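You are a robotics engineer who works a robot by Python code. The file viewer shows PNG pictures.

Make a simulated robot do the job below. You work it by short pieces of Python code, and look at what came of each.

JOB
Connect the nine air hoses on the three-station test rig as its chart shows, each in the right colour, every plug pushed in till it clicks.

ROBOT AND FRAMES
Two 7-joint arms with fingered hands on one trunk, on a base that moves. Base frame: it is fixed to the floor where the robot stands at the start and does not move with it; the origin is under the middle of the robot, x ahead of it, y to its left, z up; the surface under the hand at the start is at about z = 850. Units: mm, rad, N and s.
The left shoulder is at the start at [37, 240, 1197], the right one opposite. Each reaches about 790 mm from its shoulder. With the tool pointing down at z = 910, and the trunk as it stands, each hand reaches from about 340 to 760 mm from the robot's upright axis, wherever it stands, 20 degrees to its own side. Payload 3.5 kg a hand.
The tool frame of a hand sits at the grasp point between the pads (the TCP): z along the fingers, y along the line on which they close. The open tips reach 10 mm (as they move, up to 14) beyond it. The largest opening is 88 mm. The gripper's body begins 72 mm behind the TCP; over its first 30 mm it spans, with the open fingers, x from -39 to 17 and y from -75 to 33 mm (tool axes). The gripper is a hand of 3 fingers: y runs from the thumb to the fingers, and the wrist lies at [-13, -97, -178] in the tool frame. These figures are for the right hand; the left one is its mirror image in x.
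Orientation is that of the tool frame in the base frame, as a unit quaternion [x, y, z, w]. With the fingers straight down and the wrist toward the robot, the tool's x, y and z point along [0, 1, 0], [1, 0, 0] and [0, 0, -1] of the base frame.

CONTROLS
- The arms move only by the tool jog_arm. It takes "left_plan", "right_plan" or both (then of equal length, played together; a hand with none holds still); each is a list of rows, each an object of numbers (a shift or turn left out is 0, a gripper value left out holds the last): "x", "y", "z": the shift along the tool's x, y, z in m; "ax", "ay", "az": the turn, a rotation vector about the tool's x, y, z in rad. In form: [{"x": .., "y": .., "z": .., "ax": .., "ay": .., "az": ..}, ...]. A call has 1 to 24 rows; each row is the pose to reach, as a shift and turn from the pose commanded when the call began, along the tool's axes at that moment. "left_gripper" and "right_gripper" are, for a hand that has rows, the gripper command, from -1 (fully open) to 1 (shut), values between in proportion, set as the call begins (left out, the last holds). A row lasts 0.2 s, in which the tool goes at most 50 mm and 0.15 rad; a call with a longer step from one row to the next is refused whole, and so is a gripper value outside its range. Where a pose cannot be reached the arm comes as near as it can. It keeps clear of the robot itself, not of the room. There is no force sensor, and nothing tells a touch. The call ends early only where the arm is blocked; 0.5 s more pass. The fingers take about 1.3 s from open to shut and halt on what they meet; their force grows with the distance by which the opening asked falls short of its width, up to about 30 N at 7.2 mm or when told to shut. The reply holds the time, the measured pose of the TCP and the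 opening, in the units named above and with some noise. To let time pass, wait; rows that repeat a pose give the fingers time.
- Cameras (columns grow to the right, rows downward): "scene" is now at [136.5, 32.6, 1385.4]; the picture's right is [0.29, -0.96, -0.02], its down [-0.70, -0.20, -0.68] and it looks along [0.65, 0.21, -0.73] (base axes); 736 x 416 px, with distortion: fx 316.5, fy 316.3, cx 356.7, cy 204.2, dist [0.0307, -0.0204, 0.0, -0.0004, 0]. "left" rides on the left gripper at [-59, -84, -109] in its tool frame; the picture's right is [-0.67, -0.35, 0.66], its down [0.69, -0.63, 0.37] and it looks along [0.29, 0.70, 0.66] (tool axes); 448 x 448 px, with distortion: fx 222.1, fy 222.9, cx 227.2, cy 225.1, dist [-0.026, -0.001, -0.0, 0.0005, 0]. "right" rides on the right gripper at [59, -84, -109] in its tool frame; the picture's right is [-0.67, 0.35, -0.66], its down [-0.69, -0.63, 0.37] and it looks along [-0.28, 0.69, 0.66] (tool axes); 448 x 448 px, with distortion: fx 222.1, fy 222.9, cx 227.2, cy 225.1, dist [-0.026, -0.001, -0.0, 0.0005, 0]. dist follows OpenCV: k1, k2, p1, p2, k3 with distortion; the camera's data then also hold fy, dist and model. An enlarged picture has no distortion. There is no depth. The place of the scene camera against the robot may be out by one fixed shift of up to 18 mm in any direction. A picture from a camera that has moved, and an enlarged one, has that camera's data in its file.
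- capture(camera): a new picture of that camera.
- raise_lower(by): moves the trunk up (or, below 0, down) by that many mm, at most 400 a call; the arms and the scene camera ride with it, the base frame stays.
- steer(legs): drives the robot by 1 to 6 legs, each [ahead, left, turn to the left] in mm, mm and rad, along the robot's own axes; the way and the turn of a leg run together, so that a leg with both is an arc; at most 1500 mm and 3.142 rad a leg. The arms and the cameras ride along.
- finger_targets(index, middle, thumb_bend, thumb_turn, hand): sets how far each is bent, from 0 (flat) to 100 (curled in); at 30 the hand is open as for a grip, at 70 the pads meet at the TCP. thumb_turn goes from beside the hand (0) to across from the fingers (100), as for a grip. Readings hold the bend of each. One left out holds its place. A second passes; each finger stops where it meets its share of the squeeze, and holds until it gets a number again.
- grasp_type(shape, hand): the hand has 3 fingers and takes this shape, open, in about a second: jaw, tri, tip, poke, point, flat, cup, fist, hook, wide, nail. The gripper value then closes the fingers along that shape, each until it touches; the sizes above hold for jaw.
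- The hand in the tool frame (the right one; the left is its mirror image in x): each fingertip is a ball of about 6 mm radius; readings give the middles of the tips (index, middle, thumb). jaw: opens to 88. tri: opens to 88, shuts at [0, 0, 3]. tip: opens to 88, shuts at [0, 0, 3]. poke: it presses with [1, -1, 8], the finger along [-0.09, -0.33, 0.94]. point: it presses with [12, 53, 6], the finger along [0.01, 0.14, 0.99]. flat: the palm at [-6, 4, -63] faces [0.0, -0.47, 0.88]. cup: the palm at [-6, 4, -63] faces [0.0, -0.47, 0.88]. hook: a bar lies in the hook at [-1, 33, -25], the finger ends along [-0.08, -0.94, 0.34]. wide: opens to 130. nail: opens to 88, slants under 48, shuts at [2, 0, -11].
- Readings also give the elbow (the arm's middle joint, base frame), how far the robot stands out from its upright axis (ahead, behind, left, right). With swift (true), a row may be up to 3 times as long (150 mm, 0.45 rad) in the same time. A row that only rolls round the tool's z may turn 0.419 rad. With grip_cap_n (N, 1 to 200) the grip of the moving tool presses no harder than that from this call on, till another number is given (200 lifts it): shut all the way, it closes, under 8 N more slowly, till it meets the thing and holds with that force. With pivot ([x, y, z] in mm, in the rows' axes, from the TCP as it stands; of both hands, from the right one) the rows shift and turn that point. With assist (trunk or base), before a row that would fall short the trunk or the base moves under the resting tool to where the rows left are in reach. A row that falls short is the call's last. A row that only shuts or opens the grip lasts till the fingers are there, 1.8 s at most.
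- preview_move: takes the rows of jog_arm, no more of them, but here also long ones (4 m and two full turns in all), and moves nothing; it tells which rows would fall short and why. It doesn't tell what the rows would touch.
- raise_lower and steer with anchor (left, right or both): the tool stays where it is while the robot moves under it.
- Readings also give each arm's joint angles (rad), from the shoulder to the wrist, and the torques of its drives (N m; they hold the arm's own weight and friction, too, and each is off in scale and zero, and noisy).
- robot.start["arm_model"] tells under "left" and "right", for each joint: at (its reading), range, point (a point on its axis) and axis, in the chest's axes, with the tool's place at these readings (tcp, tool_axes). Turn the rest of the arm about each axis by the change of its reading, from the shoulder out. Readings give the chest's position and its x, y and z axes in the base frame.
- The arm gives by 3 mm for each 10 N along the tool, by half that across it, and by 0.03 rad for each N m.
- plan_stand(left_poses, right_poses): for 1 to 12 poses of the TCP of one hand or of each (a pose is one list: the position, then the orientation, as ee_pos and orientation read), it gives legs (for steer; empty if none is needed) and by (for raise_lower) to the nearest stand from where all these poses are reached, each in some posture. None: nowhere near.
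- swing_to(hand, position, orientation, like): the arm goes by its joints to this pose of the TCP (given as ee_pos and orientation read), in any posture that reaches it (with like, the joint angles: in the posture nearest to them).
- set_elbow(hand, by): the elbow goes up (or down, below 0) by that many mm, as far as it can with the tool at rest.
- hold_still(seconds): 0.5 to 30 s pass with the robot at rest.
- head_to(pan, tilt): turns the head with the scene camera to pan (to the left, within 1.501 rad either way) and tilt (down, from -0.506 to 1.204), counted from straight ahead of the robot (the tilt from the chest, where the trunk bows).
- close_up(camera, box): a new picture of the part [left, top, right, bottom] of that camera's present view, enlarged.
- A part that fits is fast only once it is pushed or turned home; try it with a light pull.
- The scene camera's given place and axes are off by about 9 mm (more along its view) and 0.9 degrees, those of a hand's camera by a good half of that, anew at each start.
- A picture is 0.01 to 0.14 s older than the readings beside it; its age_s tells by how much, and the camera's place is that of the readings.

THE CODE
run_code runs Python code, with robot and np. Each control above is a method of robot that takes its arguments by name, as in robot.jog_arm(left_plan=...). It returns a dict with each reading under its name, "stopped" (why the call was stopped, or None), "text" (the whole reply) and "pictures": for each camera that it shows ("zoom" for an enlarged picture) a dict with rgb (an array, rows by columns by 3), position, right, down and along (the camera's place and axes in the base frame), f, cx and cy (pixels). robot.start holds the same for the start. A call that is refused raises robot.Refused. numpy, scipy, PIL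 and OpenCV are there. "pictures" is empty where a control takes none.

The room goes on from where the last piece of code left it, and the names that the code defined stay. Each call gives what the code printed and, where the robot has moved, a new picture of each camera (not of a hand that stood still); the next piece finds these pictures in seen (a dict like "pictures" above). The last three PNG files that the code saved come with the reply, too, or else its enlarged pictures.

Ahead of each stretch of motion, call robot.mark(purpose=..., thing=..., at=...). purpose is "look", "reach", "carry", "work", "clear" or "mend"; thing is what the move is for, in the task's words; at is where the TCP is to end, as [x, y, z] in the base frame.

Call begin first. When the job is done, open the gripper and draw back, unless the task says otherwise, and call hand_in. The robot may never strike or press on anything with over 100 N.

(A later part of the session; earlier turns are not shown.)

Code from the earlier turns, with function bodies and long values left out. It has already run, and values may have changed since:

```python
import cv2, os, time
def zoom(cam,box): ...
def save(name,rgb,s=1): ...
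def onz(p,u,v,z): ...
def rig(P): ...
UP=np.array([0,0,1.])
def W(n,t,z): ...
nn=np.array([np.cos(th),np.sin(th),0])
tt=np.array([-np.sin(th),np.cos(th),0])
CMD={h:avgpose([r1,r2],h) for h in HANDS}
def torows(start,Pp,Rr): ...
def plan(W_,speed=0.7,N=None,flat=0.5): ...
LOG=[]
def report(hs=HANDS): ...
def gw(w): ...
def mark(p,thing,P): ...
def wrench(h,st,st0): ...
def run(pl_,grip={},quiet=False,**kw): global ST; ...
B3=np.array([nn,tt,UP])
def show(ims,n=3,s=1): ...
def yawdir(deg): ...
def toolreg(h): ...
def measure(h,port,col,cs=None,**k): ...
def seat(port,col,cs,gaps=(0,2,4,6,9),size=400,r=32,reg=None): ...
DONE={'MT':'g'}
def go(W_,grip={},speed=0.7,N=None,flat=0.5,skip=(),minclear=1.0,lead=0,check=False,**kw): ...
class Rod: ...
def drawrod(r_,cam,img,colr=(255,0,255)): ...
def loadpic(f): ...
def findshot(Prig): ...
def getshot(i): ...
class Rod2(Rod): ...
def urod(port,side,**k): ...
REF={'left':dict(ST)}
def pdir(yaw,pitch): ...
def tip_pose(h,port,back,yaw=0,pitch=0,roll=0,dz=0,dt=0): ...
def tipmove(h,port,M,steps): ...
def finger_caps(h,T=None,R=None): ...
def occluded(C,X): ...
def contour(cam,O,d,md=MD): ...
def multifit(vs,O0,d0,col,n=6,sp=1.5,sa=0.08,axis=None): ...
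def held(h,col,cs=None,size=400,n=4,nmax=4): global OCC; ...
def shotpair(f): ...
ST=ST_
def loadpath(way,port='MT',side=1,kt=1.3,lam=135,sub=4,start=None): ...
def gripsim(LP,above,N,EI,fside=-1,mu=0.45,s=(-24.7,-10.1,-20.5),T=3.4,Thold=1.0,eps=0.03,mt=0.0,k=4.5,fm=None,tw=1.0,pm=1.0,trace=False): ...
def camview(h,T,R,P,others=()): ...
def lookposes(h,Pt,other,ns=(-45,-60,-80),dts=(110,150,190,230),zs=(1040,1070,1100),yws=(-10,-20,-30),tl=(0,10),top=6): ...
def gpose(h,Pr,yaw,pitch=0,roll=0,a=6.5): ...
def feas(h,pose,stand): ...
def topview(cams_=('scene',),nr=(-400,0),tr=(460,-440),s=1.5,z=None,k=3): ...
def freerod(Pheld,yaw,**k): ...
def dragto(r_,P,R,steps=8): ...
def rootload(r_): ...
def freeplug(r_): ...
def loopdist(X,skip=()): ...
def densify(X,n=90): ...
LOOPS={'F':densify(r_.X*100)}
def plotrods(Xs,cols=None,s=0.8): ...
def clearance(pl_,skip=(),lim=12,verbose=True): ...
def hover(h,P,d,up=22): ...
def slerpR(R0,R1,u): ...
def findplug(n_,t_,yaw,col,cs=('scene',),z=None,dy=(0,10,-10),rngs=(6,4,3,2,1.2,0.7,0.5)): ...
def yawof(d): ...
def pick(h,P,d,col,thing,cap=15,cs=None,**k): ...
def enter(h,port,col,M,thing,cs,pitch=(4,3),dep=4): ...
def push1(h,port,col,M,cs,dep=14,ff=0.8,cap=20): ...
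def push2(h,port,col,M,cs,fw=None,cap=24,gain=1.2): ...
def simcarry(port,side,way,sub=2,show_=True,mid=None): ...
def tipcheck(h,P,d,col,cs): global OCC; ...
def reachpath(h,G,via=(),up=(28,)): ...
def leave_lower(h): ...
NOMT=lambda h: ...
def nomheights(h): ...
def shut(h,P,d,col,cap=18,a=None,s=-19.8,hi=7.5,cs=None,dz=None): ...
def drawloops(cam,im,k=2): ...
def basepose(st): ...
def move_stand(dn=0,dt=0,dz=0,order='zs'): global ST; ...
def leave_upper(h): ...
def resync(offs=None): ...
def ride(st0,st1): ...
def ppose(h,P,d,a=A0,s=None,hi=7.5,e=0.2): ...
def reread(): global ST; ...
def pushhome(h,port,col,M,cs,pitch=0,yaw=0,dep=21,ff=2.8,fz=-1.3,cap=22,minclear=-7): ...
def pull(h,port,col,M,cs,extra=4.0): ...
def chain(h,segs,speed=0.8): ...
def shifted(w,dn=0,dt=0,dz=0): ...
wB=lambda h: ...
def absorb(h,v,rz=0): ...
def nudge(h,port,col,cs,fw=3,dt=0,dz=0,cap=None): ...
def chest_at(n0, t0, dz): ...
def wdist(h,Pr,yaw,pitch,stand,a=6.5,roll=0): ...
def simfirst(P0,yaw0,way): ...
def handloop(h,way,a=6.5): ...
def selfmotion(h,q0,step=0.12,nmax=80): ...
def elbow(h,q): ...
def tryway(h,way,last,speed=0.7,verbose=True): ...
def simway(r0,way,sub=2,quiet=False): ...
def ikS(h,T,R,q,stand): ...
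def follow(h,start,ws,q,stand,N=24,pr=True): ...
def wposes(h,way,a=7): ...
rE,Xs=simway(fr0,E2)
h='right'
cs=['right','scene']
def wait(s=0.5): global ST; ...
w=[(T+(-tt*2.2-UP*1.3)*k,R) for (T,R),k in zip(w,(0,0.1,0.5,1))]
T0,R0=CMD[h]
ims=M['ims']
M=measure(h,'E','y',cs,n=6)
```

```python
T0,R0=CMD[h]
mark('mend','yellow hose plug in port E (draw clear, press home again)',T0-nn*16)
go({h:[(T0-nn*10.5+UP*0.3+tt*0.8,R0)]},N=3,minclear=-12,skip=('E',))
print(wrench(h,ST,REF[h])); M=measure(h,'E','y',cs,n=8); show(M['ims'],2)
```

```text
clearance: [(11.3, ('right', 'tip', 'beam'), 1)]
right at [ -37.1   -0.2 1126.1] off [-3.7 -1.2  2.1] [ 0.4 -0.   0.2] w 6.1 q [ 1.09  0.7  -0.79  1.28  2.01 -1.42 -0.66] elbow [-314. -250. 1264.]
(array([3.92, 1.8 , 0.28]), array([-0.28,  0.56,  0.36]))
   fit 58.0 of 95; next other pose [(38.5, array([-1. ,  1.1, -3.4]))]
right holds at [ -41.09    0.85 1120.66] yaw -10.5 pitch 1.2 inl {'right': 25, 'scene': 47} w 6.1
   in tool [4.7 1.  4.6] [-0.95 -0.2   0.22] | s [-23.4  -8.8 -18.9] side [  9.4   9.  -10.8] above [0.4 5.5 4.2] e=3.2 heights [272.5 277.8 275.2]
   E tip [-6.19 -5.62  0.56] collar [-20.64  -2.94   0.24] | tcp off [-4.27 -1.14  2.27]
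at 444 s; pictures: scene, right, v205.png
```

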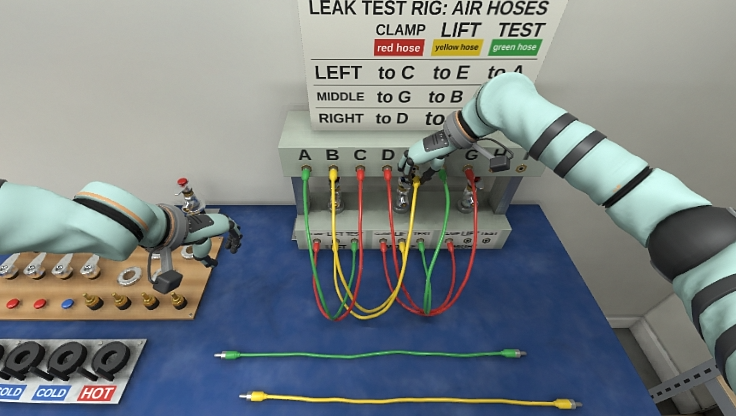

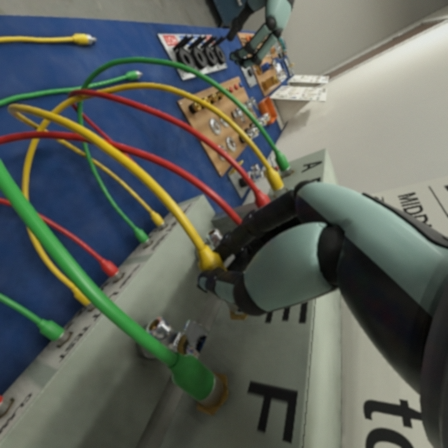

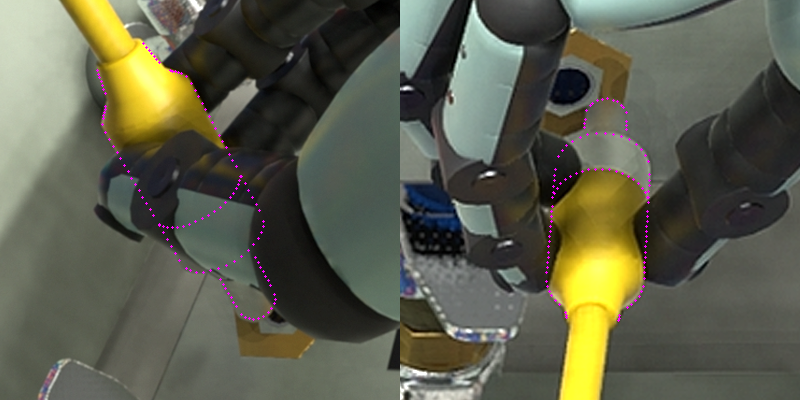

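```python
T0,R0=CMD[h]
mark('work','yellow hose plug into port E',T0+nn*17)
go({h:[(T0+nn*4.2+tt*3.6-UP*0.4,R0)]},N=2,minclear=-12,skip=('E',),grip={h:1},grip_cap_n=24)
print(wrench(h,ST,REF[h])); M=measure(h,'E','y',cs,n=8); show(M['ims'],2)
```

```text
right at [ -32.2    2.5 1126. ] off [-3.1 -2.2  2.4] [ 0.4 -0.   0.2] w 6.2 q [ 1.11  0.69 -0.79  1.25  2.01 -1.42 -0.68] elbow [-309. -243. 1263.]
(array([ 4.89,  1.26, -0.02]), array([-0.19,  0.75,  0.5 ]))
   fit 71.5 of 101; next other pose [(42.1, array([-1. , -3.2,  0.9]))]
right holds at [ -35.92    4.23 1120.64] yaw -9.7 pitch 0.5 inl {'right': 35, 'scene': 47} w 6.2
   in tool [4.4 1.1 4.8] [-0.95 -0.19  0.23] | s [-22.2  -9.9 -18.1] side [  9.6   9.3 -10.7] above [-0.   5.8  3.8] e=2.9 heights [272.  277.9 274.8]
   E tip [-0.92 -1.73  0.1 ] collar [-15.41   0.73  -0.04] | tcp off [-3.71 -1.46  2.74]
at 445 s; pictures: scene, right, v206.png
```

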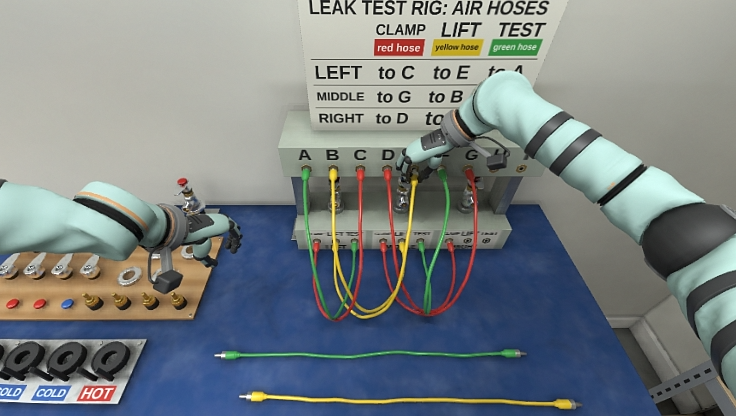

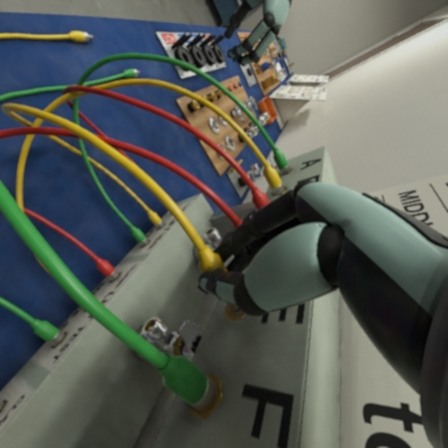

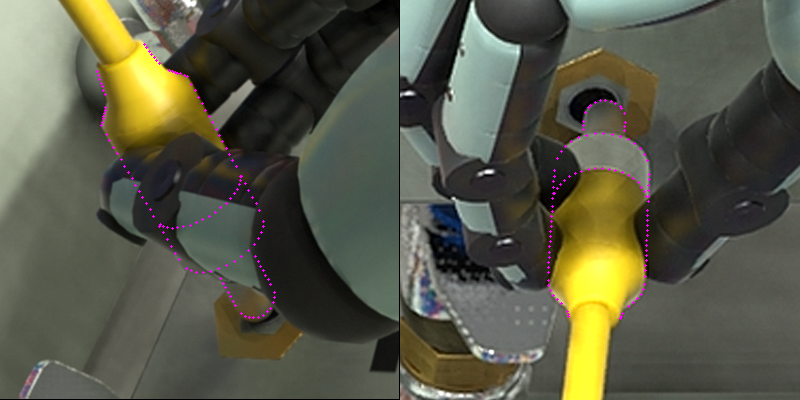

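```python
T0,R0=CMD[h]; a1=T0+tt*1.8
run({h:(np.array([a1,a1+nn*2.8-tt*0.1,a1+nn*5.5-tt*0.5]),np.array([R0]*3))})
M=measure(h,'E','y',cs,n=8); print(wrench(h,ST,REF[h])); show(M['ims'],2)
```

```text
right at [ -30.5    5.5 1127.4] off [-6.9 -0.4  3.8] [0.5 0.1 0.3] w 6.4 q [ 1.12  0.67 -0.79  1.22  2.02 -1.42 -0.69] elbow [-305. -238. 1263.]
   fit 64.8 of 101; next other pose [(49.8, array([-1.5, -5.5,  5.4]))]
right holds at [ -35.53    7.22 1120.4 ] yaw -5.4 pitch -0.2 inl {'right': 36, 'scene': 39} w 6.4
   in tool [5.5 0.9 4.5] [-0.96 -0.11  0.25] | s [-22.5  -8.  -17.8] side [  9.4   9.5 -10.7] above [-0.3  5.9  3.7] e=2.8 heights [271.3 277.5 274.6]
   E tip [-0.18  3.89 -0.58] collar [-14.82   5.27  -0.54] | tcp off [-7.68  0.39  2.49]
(array([-6.64,  0.49, -0.75]), array([ 0.08, -0.03, -0.02]))
at 446 s; pictures: scene, right, v207.png
```

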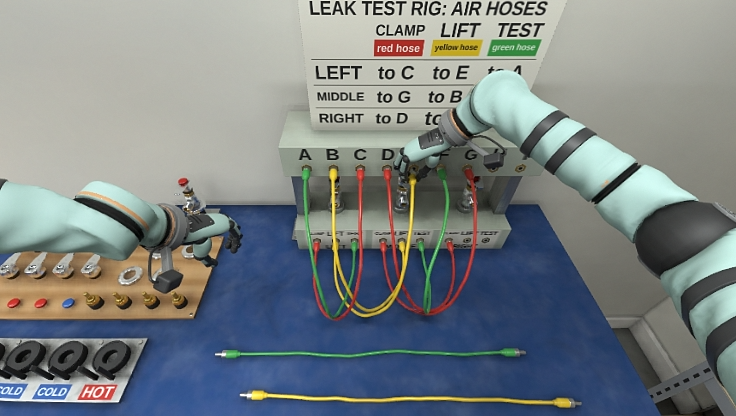

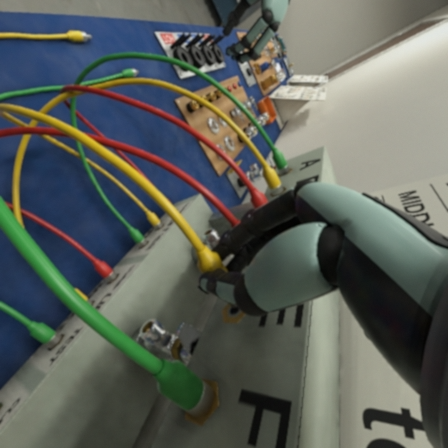

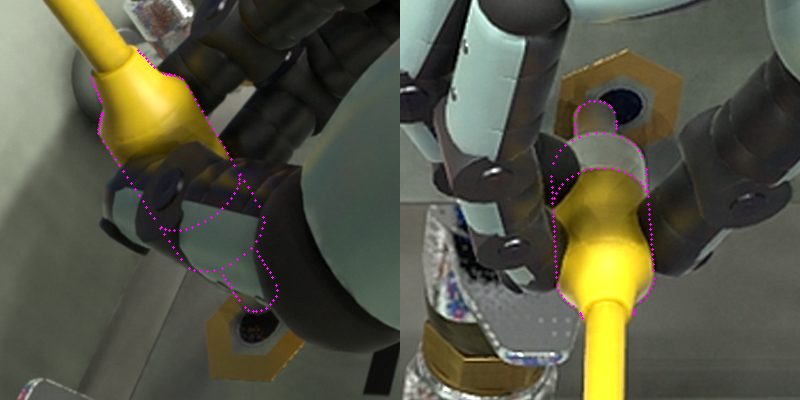

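```python
T0,R0=CMD[h]
run({h:(np.array([T0-nn*3.5-tt*0.8,T0-nn*3.8-tt*3.2+UP*0.4]),np.array([R0]*2))})
M=measure(h,'E','y',cs,n=8); print(wrench(h,ST,REF[h])); show(M['ims'],2)
```

```text
right at [ -33.5    1.4 1124.6] off [-6.1 -1.3  0.6] [0.5 0.1 0.4] w 6.5 q [ 1.1   0.68 -0.79  1.24  2.02 -1.42 -0.68] elbow [-309. -242. 1262.]
   fit 68.1 of 90; next other pose [(46.6, array([-0.8, -4.6,  4.8]))]
right holds at [ -35.52    3.   1120.14] yaw 0.4 pitch 0.1 inl {'right': 35, 'scene': 43} w 6.5
   in tool [4.3 0.8 4.6] [-0.97 -0.01  0.25] | s [-22.8  -8.8 -18.4] side [  9.7   8.3 -10.8] above [-0.3  5.7  3.5] e=2.7 heights [270.9 276.9 274.5]
   E tip [-0.02  3.23 -0.69] collar [-14.72   3.13  -0.71] | tcp off [-5.08 -0.49  1.66]
(array([0.02, 2.54, 0.14]), array([-0.26,  0.25,  0.09]))
at 447 s; pictures: scene, right, v208.png
```

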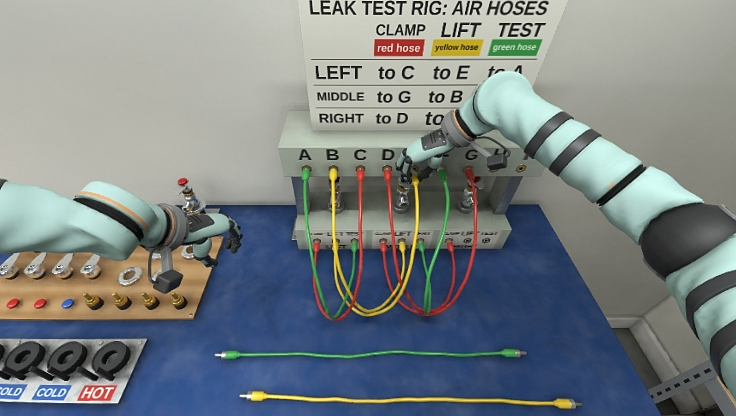

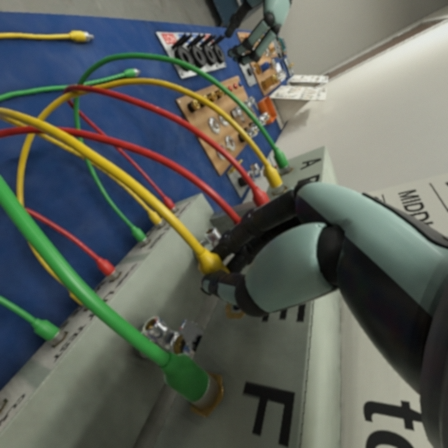

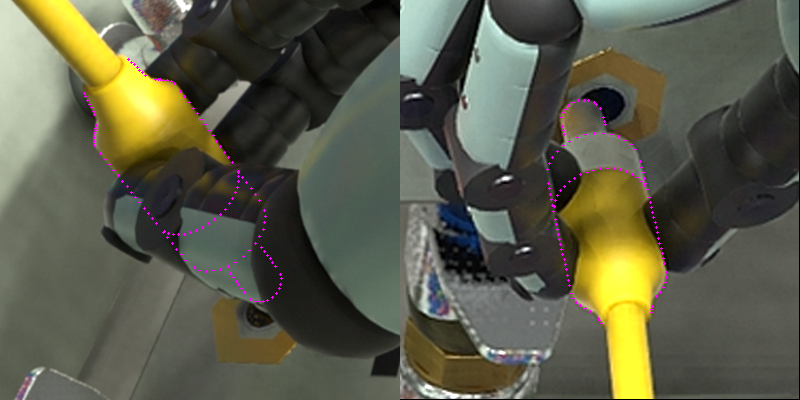

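```python
T0,R0=CMD[h]
run({h:(np.array([T0-nn*2.5-tt*0.6,T0-nn*2.8-tt*2.2+UP*0.7]),np.array([R0]*2))})
M=measure(h,'E','y',cs,n=8); print(wrench(h,ST,REF[h])); show(M['ims'],2)
```

```text
right at [ -34.2   -1.2 1126.5] off [-4.  -1.8  1.8] [0.5 0.1 0.3] w 6.5 q [ 1.1   0.7  -0.78  1.26  2.02 -1.42 -0.68] elbow [-310. -247. 1262.]
   fit 71.5 of 95; next other pose [(47.5, array([-0.4, -3.5,  2.7]))]
right holds at [ -36.93    0.35 1121.2 ] yaw 0.8 pitch -0.6 inl {'right': 33, 'scene': 50} w 6.5
   in tool [3.8 0.8 4.7] [-0.97 -0.01  0.26] | s [-23.1  -9.1 -18.9] side [  9.7   9.4 -10.9] above [-0.3  5.4  3.5] e=2.6 heights [271.9 277.4 275.5]
   E tip [-1.44  0.86 -0.06] collar [-16.14   0.65   0.1 ] | tcp off [-4.12 -0.94  1.97]
(array([ 1.55,  1.48, -0.26]), array([-0.21,  0.09,  0.01]))
at 448 s; pictures: scene, right, v209.png
```

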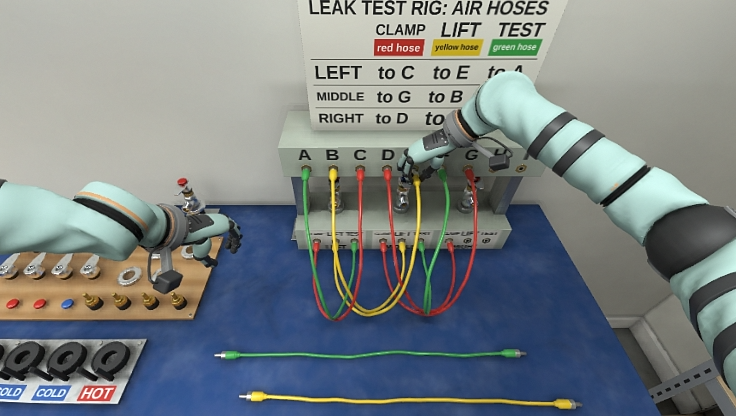

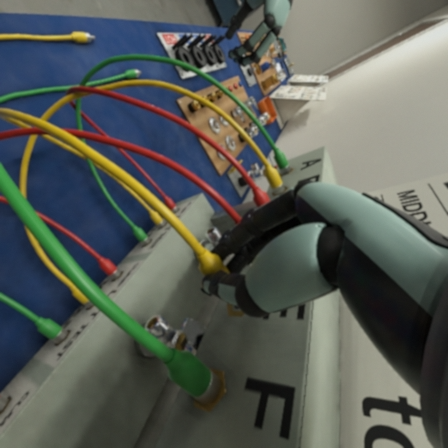

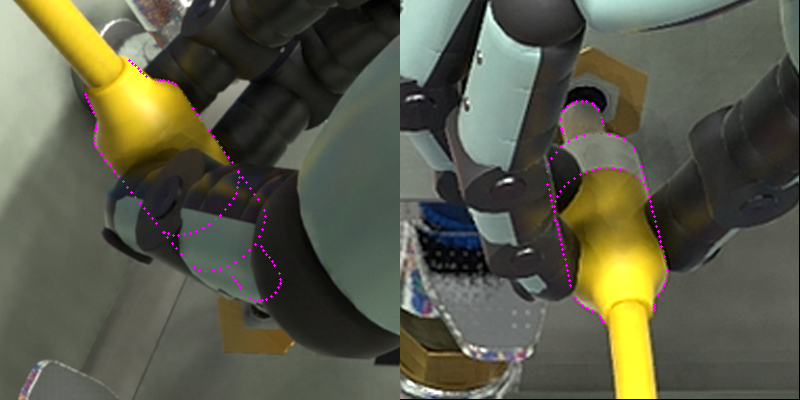

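```python
T0,R0=CMD[h]
run({h:(np.array([T0+nn*3.2-tt*1.2,T0+nn*7-tt*1.3]),np.array([R0]*2))})
M=measure(h,'E','y',cs,n=8); print(wrench(h,ST,REF[h])); show(M['ims'],2)
```

```text
right at [ -28.1    0.1 1128.7] off [-4.9  0.9  4. ] [ 0.6 -0.1  0.4] w 6.0 q [ 1.11  0.68 -0.78  1.22  2.03 -1.43 -0.7 ] elbow [-308. -241. 1263.]
   fit 69.1 of 98; next other pose [(51.5, array([-0.4, -3.4,  2.9]))]
right holds at [ -31.34    0.02 1122.38] yaw -0.1 pitch -1.4 inl {'right': 38, 'scene': 40} w 6.0
   in tool [4.  0.4 4.8] [-0.96 -0.02  0.27] | s [-21.8  -9.3 -18.7] side [  9.8   9.3 -10.4] above [1.2 5.  3.7] e=3.1 heights [274.6 278.1 276.8]
   E tip [ 4.15 -0.02  0.63] collar [-10.55  -0.     0.99] | tcp off [-5.45  0.46  3.29]
(array([-1.75,  1.01,  0.44]), array([0.06, 0.08, 0.12]))
at 449 s; pictures: scene, right, v210.png
```

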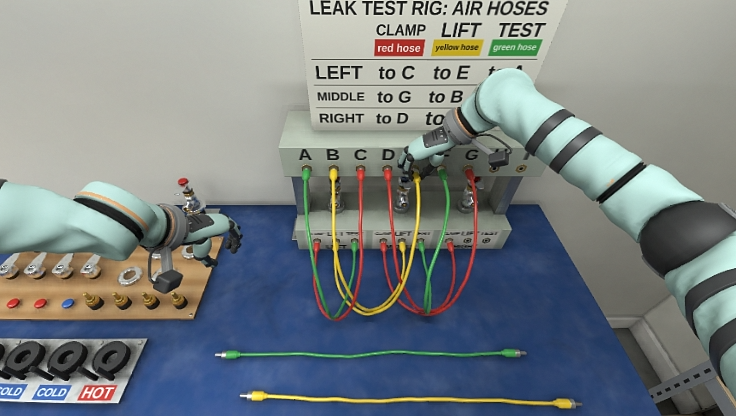

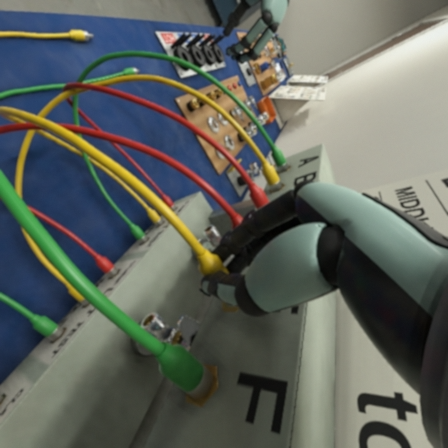

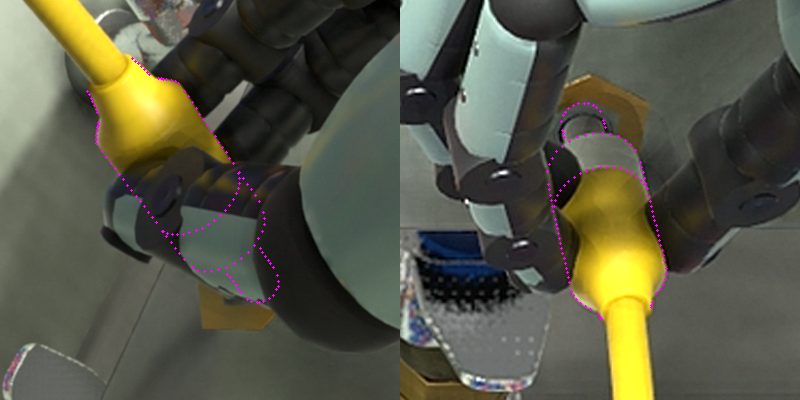

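```python
M=pushhome(h,'E','y',M,cs,pitch=0.0,yaw=0,dep=23.5,ff=2.2,fz=-1.5,cap=27,minclear=-10); show(M['ims'],2)
```

```text
clearance: [(-6.0, ('right', 'tip', 'beam'), 5), (-3.4, ('right', 'pip', 'beam'), 6), (-0.2, ('right', 'thumbip', 'beam'), 6), (2.2, ('right', 'thumbbase', 'beam'), 6), (7.5, ('right', 'palm', 'beam'), 6), (9.9, ('right', 'thumbip', 'plugF'), 6)]
   loops: [(17.1, ('right', 'thumbip', 'F'), 6)]
right at [ -14.3   -1.3 1127.4] off [-10.3   1.7   5.6] [ 0.5 -0.1  0.9] w 6.1 q [ 1.13  0.63 -0.77  1.11  2.02 -1.43 -0.78] elbow [-300. -227. 1262.]
   fit 60.4 of 83; next other pose [(50.8, array([-0.9, -4.9,  5. ]))]
right holds at [ -20.51    0.27 1120.9 ] yaw -0.3 pitch 0.1 inl {'right': 43, 'scene': 25} w 6.1
   in tool [6.5 1.  4.5] [-0.96 -0.04  0.27] | s [-21.   -7.8 -18.4] side [ 10.    9.2 -11.1] above [0.7 5.6 3.4] e=2.9 heights [272.6 277.6 275. ]
   E tip [14.99  0.08  0.09] collar [0.29 0.16 0.07] | tcp off [-11.44   2.35   5.2 ]
   force [-14.7   2.8   0.7] [0.25 0.19 0.25]
at 450 s; pictures: scene, right, left, v211.png
```

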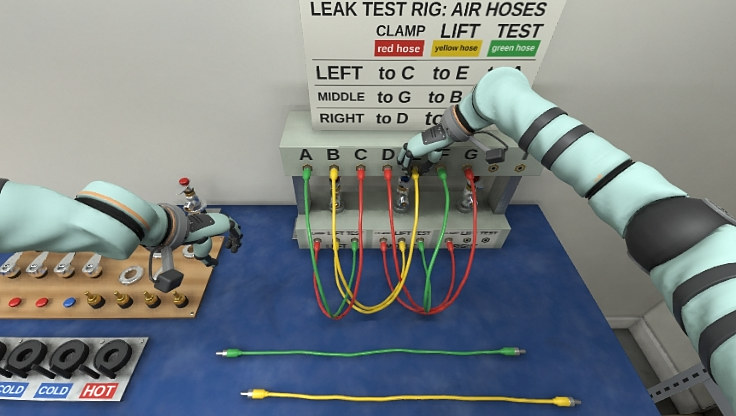

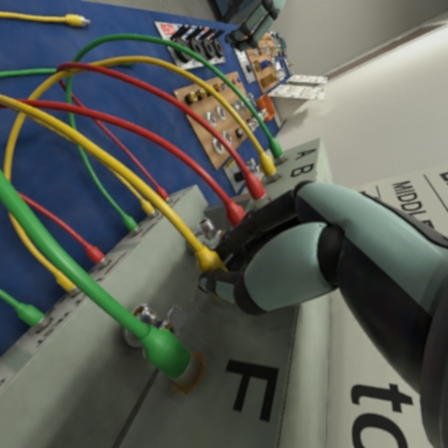

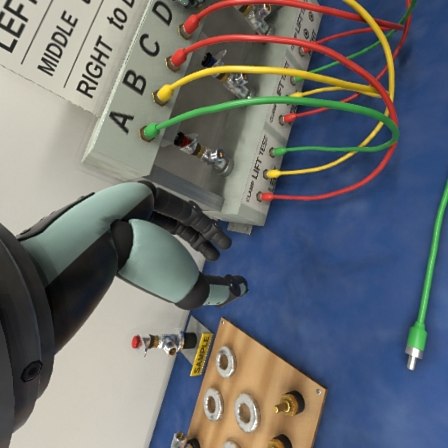

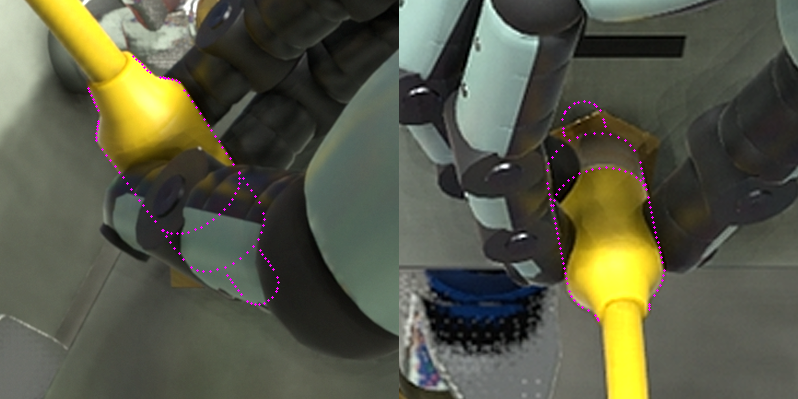

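```python
T0,R0=CMD[h]
mark('work','yellow hose plug in port E (light pull)',T0-nn*16)
go({h:[(T0-nn*11.5+tt*2.2+UP*1.8,R0)]},N=2,flat=0.5,minclear=-12,skip=('E',))
print(ST['clock'],wrench(h,ST,REF[h])); M=measure(h,'E','y',cs,n=6); show(M['ims'],2)
```

```text
clearance: [(-4.9, ('right', 'tip', 'beam'), 1), (2.3, ('right', 'pip', 'beam'), 1), (5.6, ('right', 'thumbip', 'beam'), 1), (8.0, ('right', 'thumbbase', 'beam'), 1), (11.3, ('right', 'thumbip', 'plugF'), 1), (11.7, ('right', 'palm', 'beam'), 1)]
   loops: [(18.6, ('right', 'thumbip', 'F'), 1)]
right at [ -17.7   -1.2 1127.2] off [-2.2 -0.5  3.6] [ 0.6 -0.2  0.4] w 5.6 q [ 1.12  0.66 -0.77  1.19  2.   -1.42 -0.74] elbow [-306. -234. 1263.]
451.0 (array([6.64, 2.6 , 1.72]), array([-0.22,  0.72,  0.5 ]))
   fit 53.7 of 82; next other pose [(43.6, array([-1.1, -5.6,  5.2]))]
right holds at [ -20.6     0.11 1120.84] yaw 0.1 pitch 1.0 inl {'right': 35, 'scene': 29} w 5.6
   in tool [4.3 1.  5. ] [-0.97 -0.02  0.26] | s [-23.   -9.8 -19.2] side [ 10.    9.  -11.3] above [0.6 5.4 3.6] e=3.0 heights [272.4 277.4 275.3]
   E tip [14.89  0.15  0.59] collar [0.19 0.13 0.33] | tcp off [-2.26 -0.03  3.23]
at 451 s; pictures: scene, left, v212.png
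```

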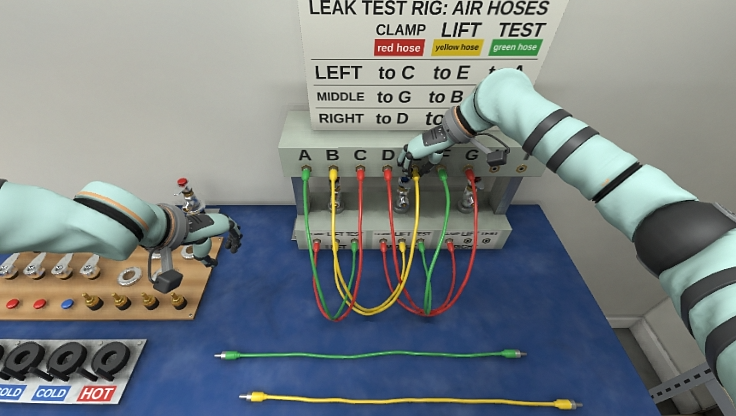

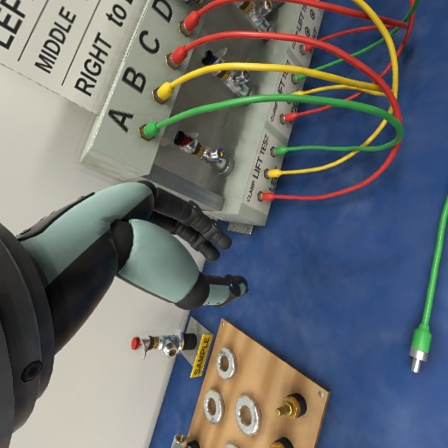

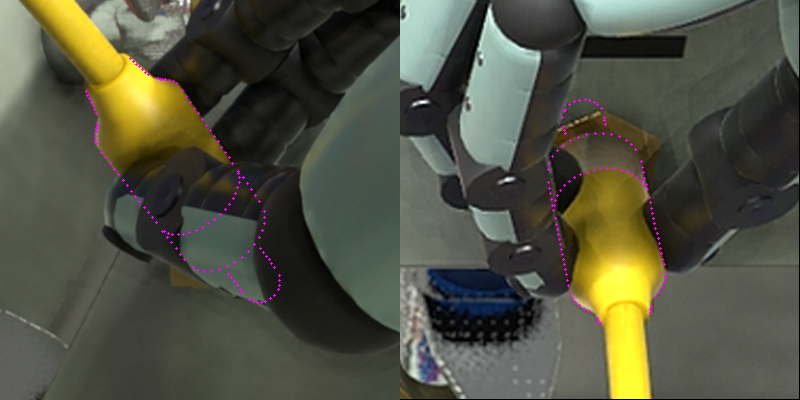

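```python
DONE['E']='y'; LOOPS['E']=densify(rE.X*100)
Py,dy_=W(-357.1,-258.3,856.5),yawdir(-92)
wayRL=[([-355,-257,870],-90,1.5,0),([-300,-252,892],-72,4,0),([-215,-232,892],-45,4,0),([-140,-200,890],-20,4,0),([-85,-178,888],-5,3.5,0),([-49,-170,885],0,3,0),([-21,-170,885],0,0,0)]
frY,Xs=simfirst(rig(Py),-92,wayRL); print(handloop('right',[(p,y,pt) for p,y,pt,_ in wayRL]))
wayRT=[([-267,-195,870],-88,1.5,0),([-250,-235,888],-66,3,0),([-190,-245,890],-36,4,0),([-125,-230,888],-13,4,0),([-80,-221,887],-3,3.5,0),([-49,-218,885],0,3,0),([-21,-218,885],0,0,0)]
frG,Xs2=simfirst([-267.5,-190.7,856.5],-91,wayRT)
save('rod.png',plotrods(Xs+Xs2),1.2)
h='right'; GR_=ppose(h,Py,dy_,a=np.radians(5.5),s=-18.8)
T0,R0=CMD[h]
wr=[(T0+UP*24-nn*10,R0)]+wposes(h,[([-80,-50,1180],-5,3),([-150,-200,1150],-30,2),([-272,-275,990],-75,0)],7)+[(GR_[0]+UP*45+nn*10,GR_[1]),(GR_[0]+UP*16,GR_[1]),GR_]
pl_=plan({h:wr},speed=0.88); print(len(pl_[h][0]),clearance(pl_,('E',)))
print(robot.preview_move(right_plan=torows(CMD[h],*pl_[h]))['text'][:300]); print(ST['stands out'])
```

```text
[-355, -257, 870] [-0.4  3.   0. ] (array([-338.,  299.,  855.]), 88) {'F': 140, 'D': 161, 'B': 153, 'G': 158, 'A': 138, 'C': 144, 'E': 156}
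[-300, -252, 892] [-1.8  4.3 -0. ] (array([-338.,  297.,  855.]), 87) {'F': 133, 'D': 154, 'B': 154, 'G': 146, 'A': 139, 'C': 145, 'E': 157}
[-215, -232, 892] [-4.5  4.3  0. ] (array([-339.,  290.,  855.]), 87) {'F': 111, 'D': 128, 'B': 150, 'G': 115, 'A': 140, 'C': 145, 'E': 150}
[-140, -200, 890] [-7.   4.3  0. ] (array([-343.,  279.,  855.]), 90) {'F': 86, 'D': 93, 'B': 140, 'G': 85, 'A': 137, 'C': 139, 'E': 136}
[-85, -178, 888] [-8.4  4.4  0. ] (array([-346.,  263.,  855.]), 96) {'F': 64, 'D': 62, 'B': 126, 'G': 66, 'A': 130, 'C': 129, 'E': 119}
[-49, -170, 885] [-8.5  4.3  0. ] (array([-348.,  248.,  855.]), 102) {'F': 51, 'D': 44, 'B': 114, 'G': 55, 'A': 125, 'C': 120, 'E': 106}
[-21, -170, 885] [-8.1  5.1  0. ] (array([-348.,  233.,  855.]), 107) {'F': 39, 'D': 30, 'B': 103, 'G': 46, 'A': 121, 'C': 113, 'E': 96}
[140, 86, 61, 33, 21, 21]
[-267, -195, 870] [-0.8  3.  -0. ] (array([-258.,  361.,  855.]), 89) {'F': 68, 'D': 84, 'B': 84, 'G': 80, 'A': 72, 'C': 70, 'E': 80}
[-250, -235, 888] [-5.2  4.3  0. ] (array([-258.,  315.,  855.]), 87) {'F': 77, 'D': 93, 'B': 91, 'G': 90, 'A': 76, 'C': 75, 'E': 88}
[-190, -245, 890] [-9.1  4.4  0. ] (array([-261.,  283.,  855.]), 86) {'F': 75, 'D': 91, 'B': 92, 'G': 86, 'A': 78, 'C': 77, 'E': 90}
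[-125, -230, 888] [-10.8   4.5   0. ] (array([-264.,  264.,  855.]), 86) {'F': 65, 'D': 79, 'B': 91, 'G': 74, 'A': 78, 'C': 78, 'E': 87}
[-80, -221, 887] [-10.8   4.5   0. ] (array([-267.,  247.,  855.]), 88) {'F': 55, 'D': 66, 'B': 87, 'G': 63, 'A': 78, 'C': 76, 'E': 83}
[-49, -218, 885] [-10.2   4.4   0. ] (array([-270.,  234.,  855.]), 91) {'F': 48, 'D': 54, 'B': 83, 'G': 55, 'A': 77, 'C': 75, 'E': 78}
[-21, -218, 885] [-9.4  5.2  0. ] (array([-273.,  222.,  855.]), 95) {'F': 40, 'D': 42, 'B': 78, 'G': 47, 'A': 76, 'C': 73, 'E': 73}
   clearance: [(3.7, ('right', 'tip', 'beam'), 1), (10.9, ('right', 'pip', 'beam'), 1)]
21 3.6743545957202848
every row is in reach
right fingertips at the last pose, as now bent (base frame): [[427.0, -123.0, 857.0], [432.0, -136.0, 859.0], [409.0, -135.0, 859.0]]
[606.0, 261.0, 560.0, 429.0]
at 451 s; pictures: scene, rod.png
```

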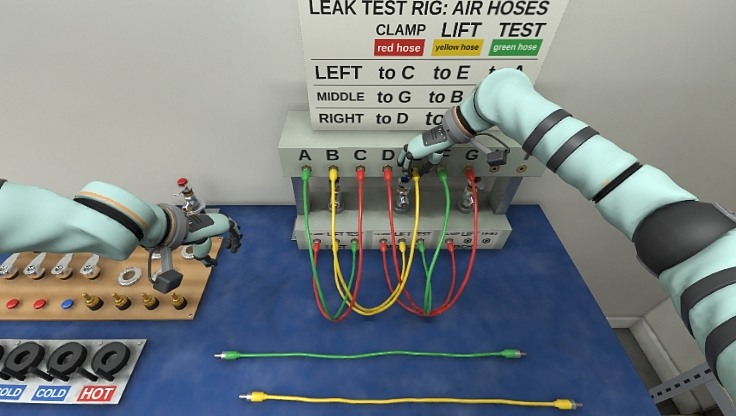

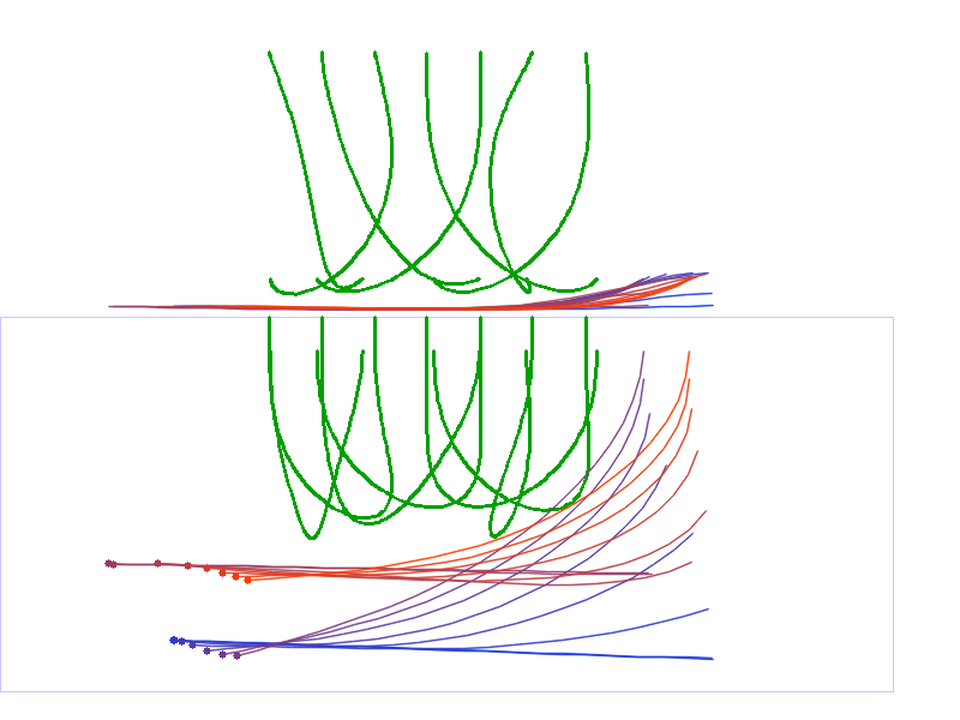

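```python
mark('reach','yellow hose, plug for RIGHT LIFT',GR_[0])
go({h:wr},grip={h:gw(24)},N=21,flat=0.6,lead=3,skip=('E',),minclear=-2.5)
Py2,dy2,L,side,ims=tipcheck(h,Py,dy_,'y',['right']); print(B3@(toolreg(h)[0]-CMD[h][0]),nomheights(h))
s_=seat('E','y',['scene'],gaps=(0,1,2),r=20)
show(ims+s_[3],4)
```

```text
clearance: [(0.8, ('right', 'tip', 'beam'), 1), (8.1, ('right', 'pip', 'beam'), 1), (11.3, ('right', 'thumbip', 'beam'), 1)]
   loops: [(20.0, ('right', 'thumbip', 'F'), 1)]
right at [-356.6 -260.9  861.1] off [-0.2 -1.   0.3] [ 0.5 -0.1  0.5] w 24.1 q [-0.41  1.09 -0.48  2.06  0.2  -0.82  1.26] elbow [-667. -381. 1192.]
plug at [-357.61 -257.25  856.67] yaw -92.1 pitch 0.2 inl [53] / 53
   in tool [ 3.8 -0.7  3.3] [-1.   -0.01  0.08] | s [-22.   -8.2 -17.2] side [ 18.6  19.6 -17.4] above [1.1 1.  1.2] e=1.1 heights [8.7 8.7 8.8]
[-0.59 -0.77 -0.54] [7.88 9.76 9.69]
SEAT E gap -0.12 side [-0.03 -0.12] yaw,pitch [0.9 0.9] inl [61]
at 458 s; pictures: scene, right, v213.png
```

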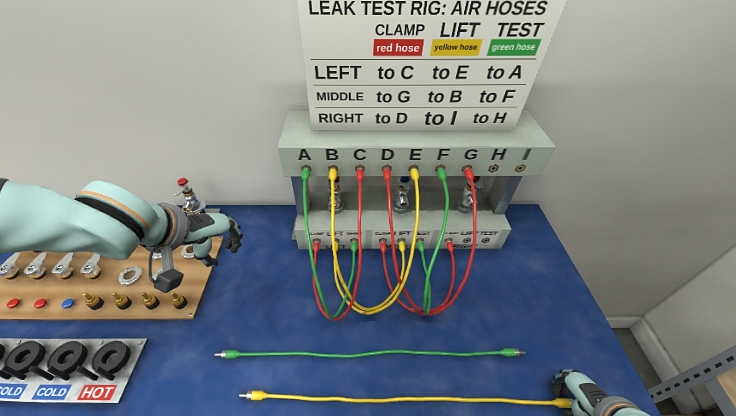

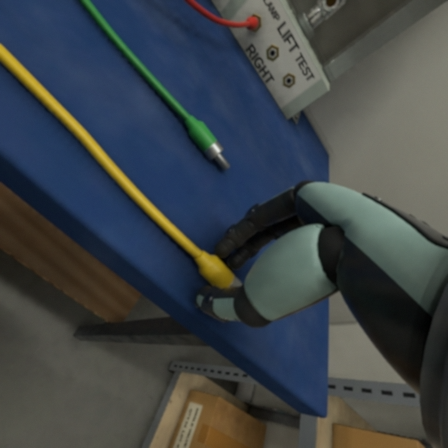

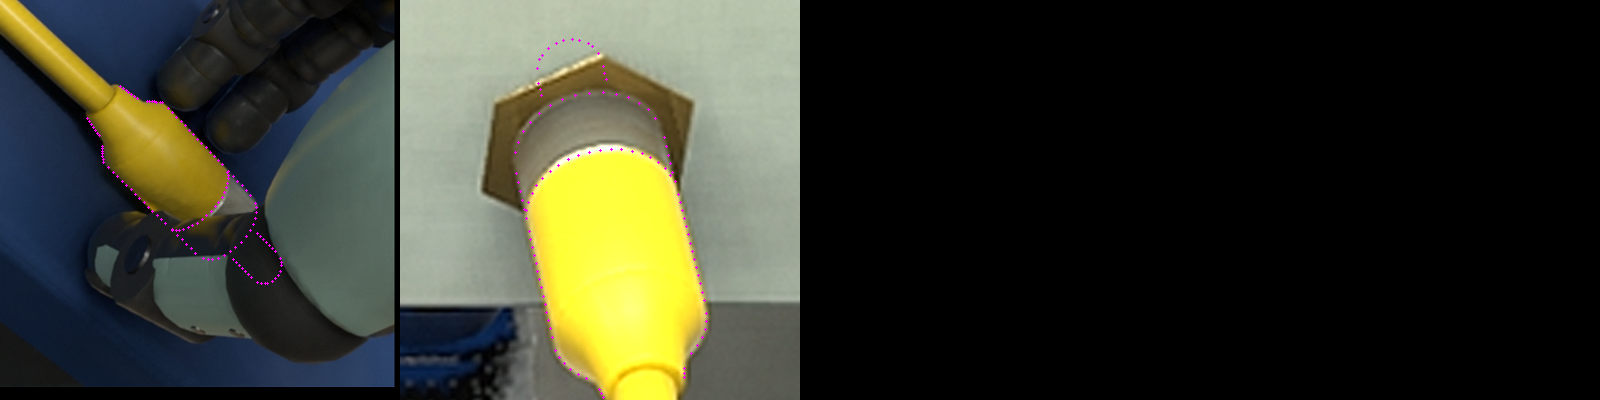

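```python
print(rig(np.zeros(3)), ST['head pan, tilt'])
z=zoom('scene',[500,180,736,416]); z2=zoom('right',[0,180,448,448])
show([cv2.resize(z['rgb'],(600,600)),cv2.resize(z2['rgb'],(900,540))[:,:900]],2) if False else None
save('a.png',np.clip(z['rgb']*1.3,0,255),1.5); save('b.png',np.clip(seen['right']['rgb']*1.5,0,255),2)
import glob; fs=sorted(glob.glob('*_scene*.png')); print(len(fs),fs[:5],fs[-5:])
save('c.png',robot.start['pictures']['scene']['rgb'],2)
```

```text
[-677.81   40.45    0.  ] [-0.002, 0.759]
0 [] []
at 458 s; pictures: a.png, b.png, c.png
```

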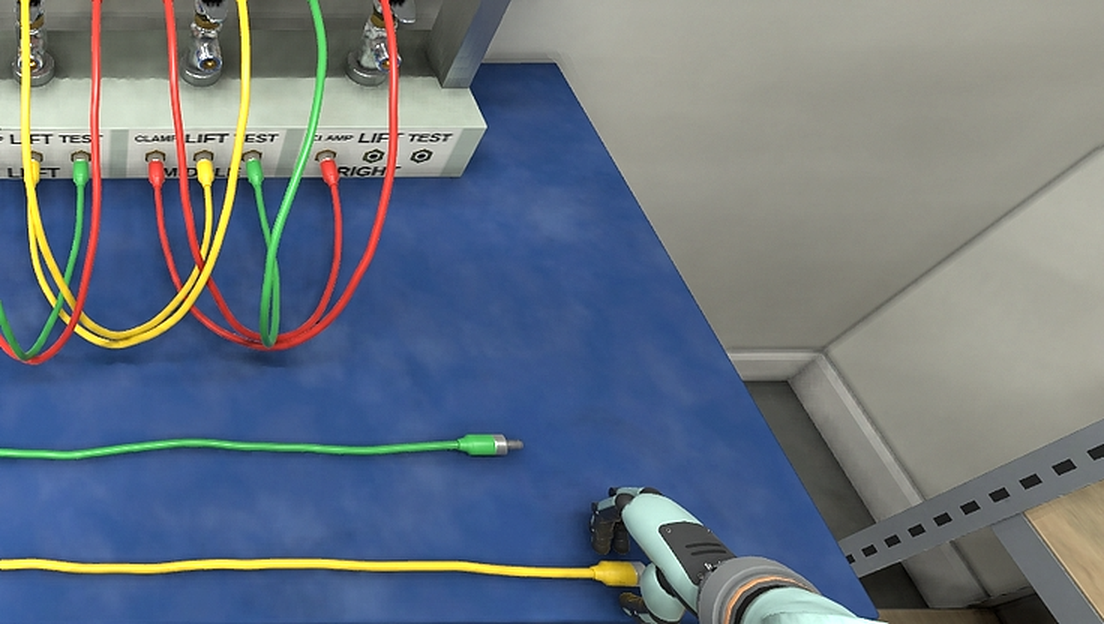

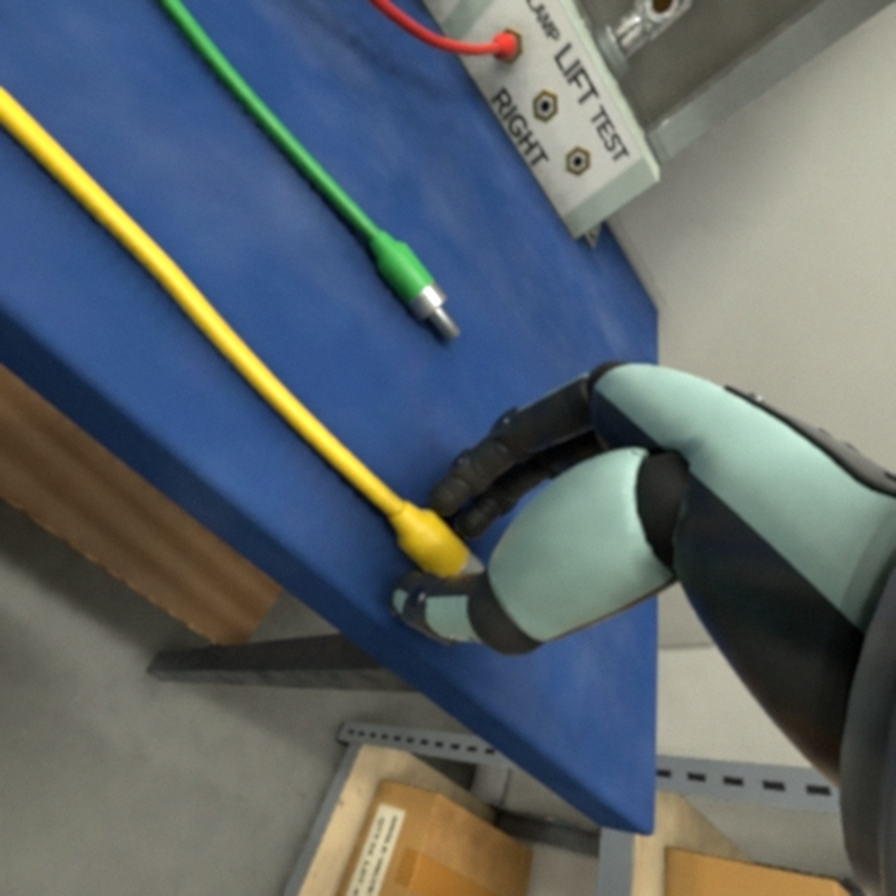

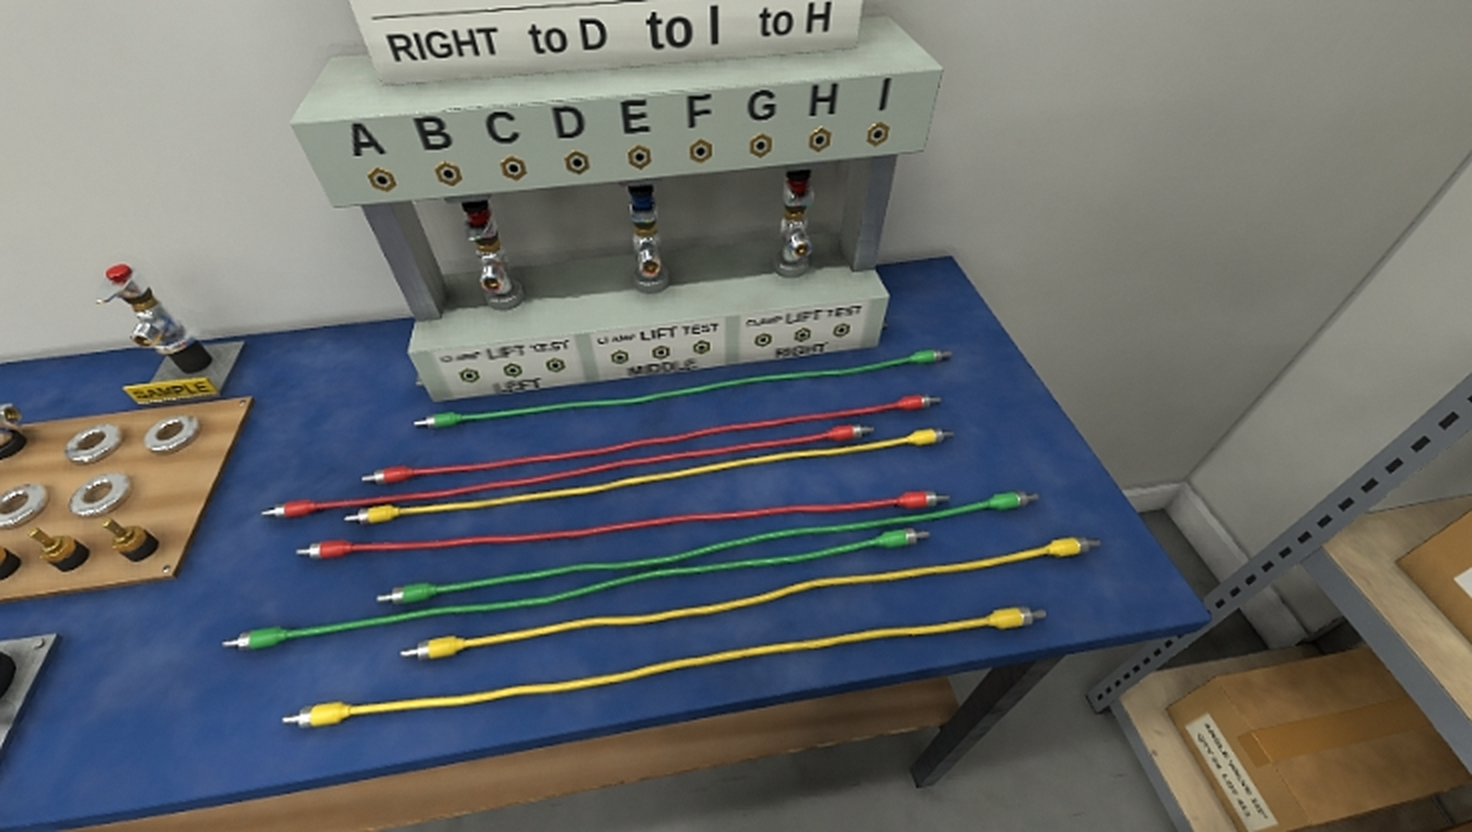

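```python
p0=robot.start['pictures']['scene']
print('post foot',rig(onz(p0,549,355,0)),'table leg',rig(onz(p0,462,391,0)),'wall corner',rig(onz(p0,582,255,0)))
print('low shelf edge',rig(onz(p0,552,358,100)),rig(onz(p0,590,415,100)))
pr=seen['right']; print('post foot (right cam)',rig(onz(pr,170,370,0)),'leg',rig(onz(pr,76,334,0)))
print([ (l['stands out'],rig(np.array(l['right_elbow'])).round(0)) for l in LOG[-1:]])
print(min((rig(np.array([l['robot x, y, heading'][0],l['robot x, y, heading'][1],0]))[1]) for l in LOG if 'robot x, y, heading' in l))
print(np.min([l['stands out'] for l in LOG if 'stands out' in l],0))
```

```text
post foot [-225.   -795.42    0.  ] table leg [-292.41 -400.86    0.  ] wall corner [  190.68 -1224.82     0.  ]
low shelf edge [-259.35 -742.22  100.  ] [-446.46 -765.35  100.  ]
post foot (right cam) [-275.57 -807.43    0.  ] leg [-338.46 -395.68    0.  ]
[([463.0, 261.0, 558.0, 576.0], array([-667., -381., 1192.]))]
2.4517063500052014
[376. 248. 298. 299.]
at 458 s; pictures: none, as the robot has not moved
```

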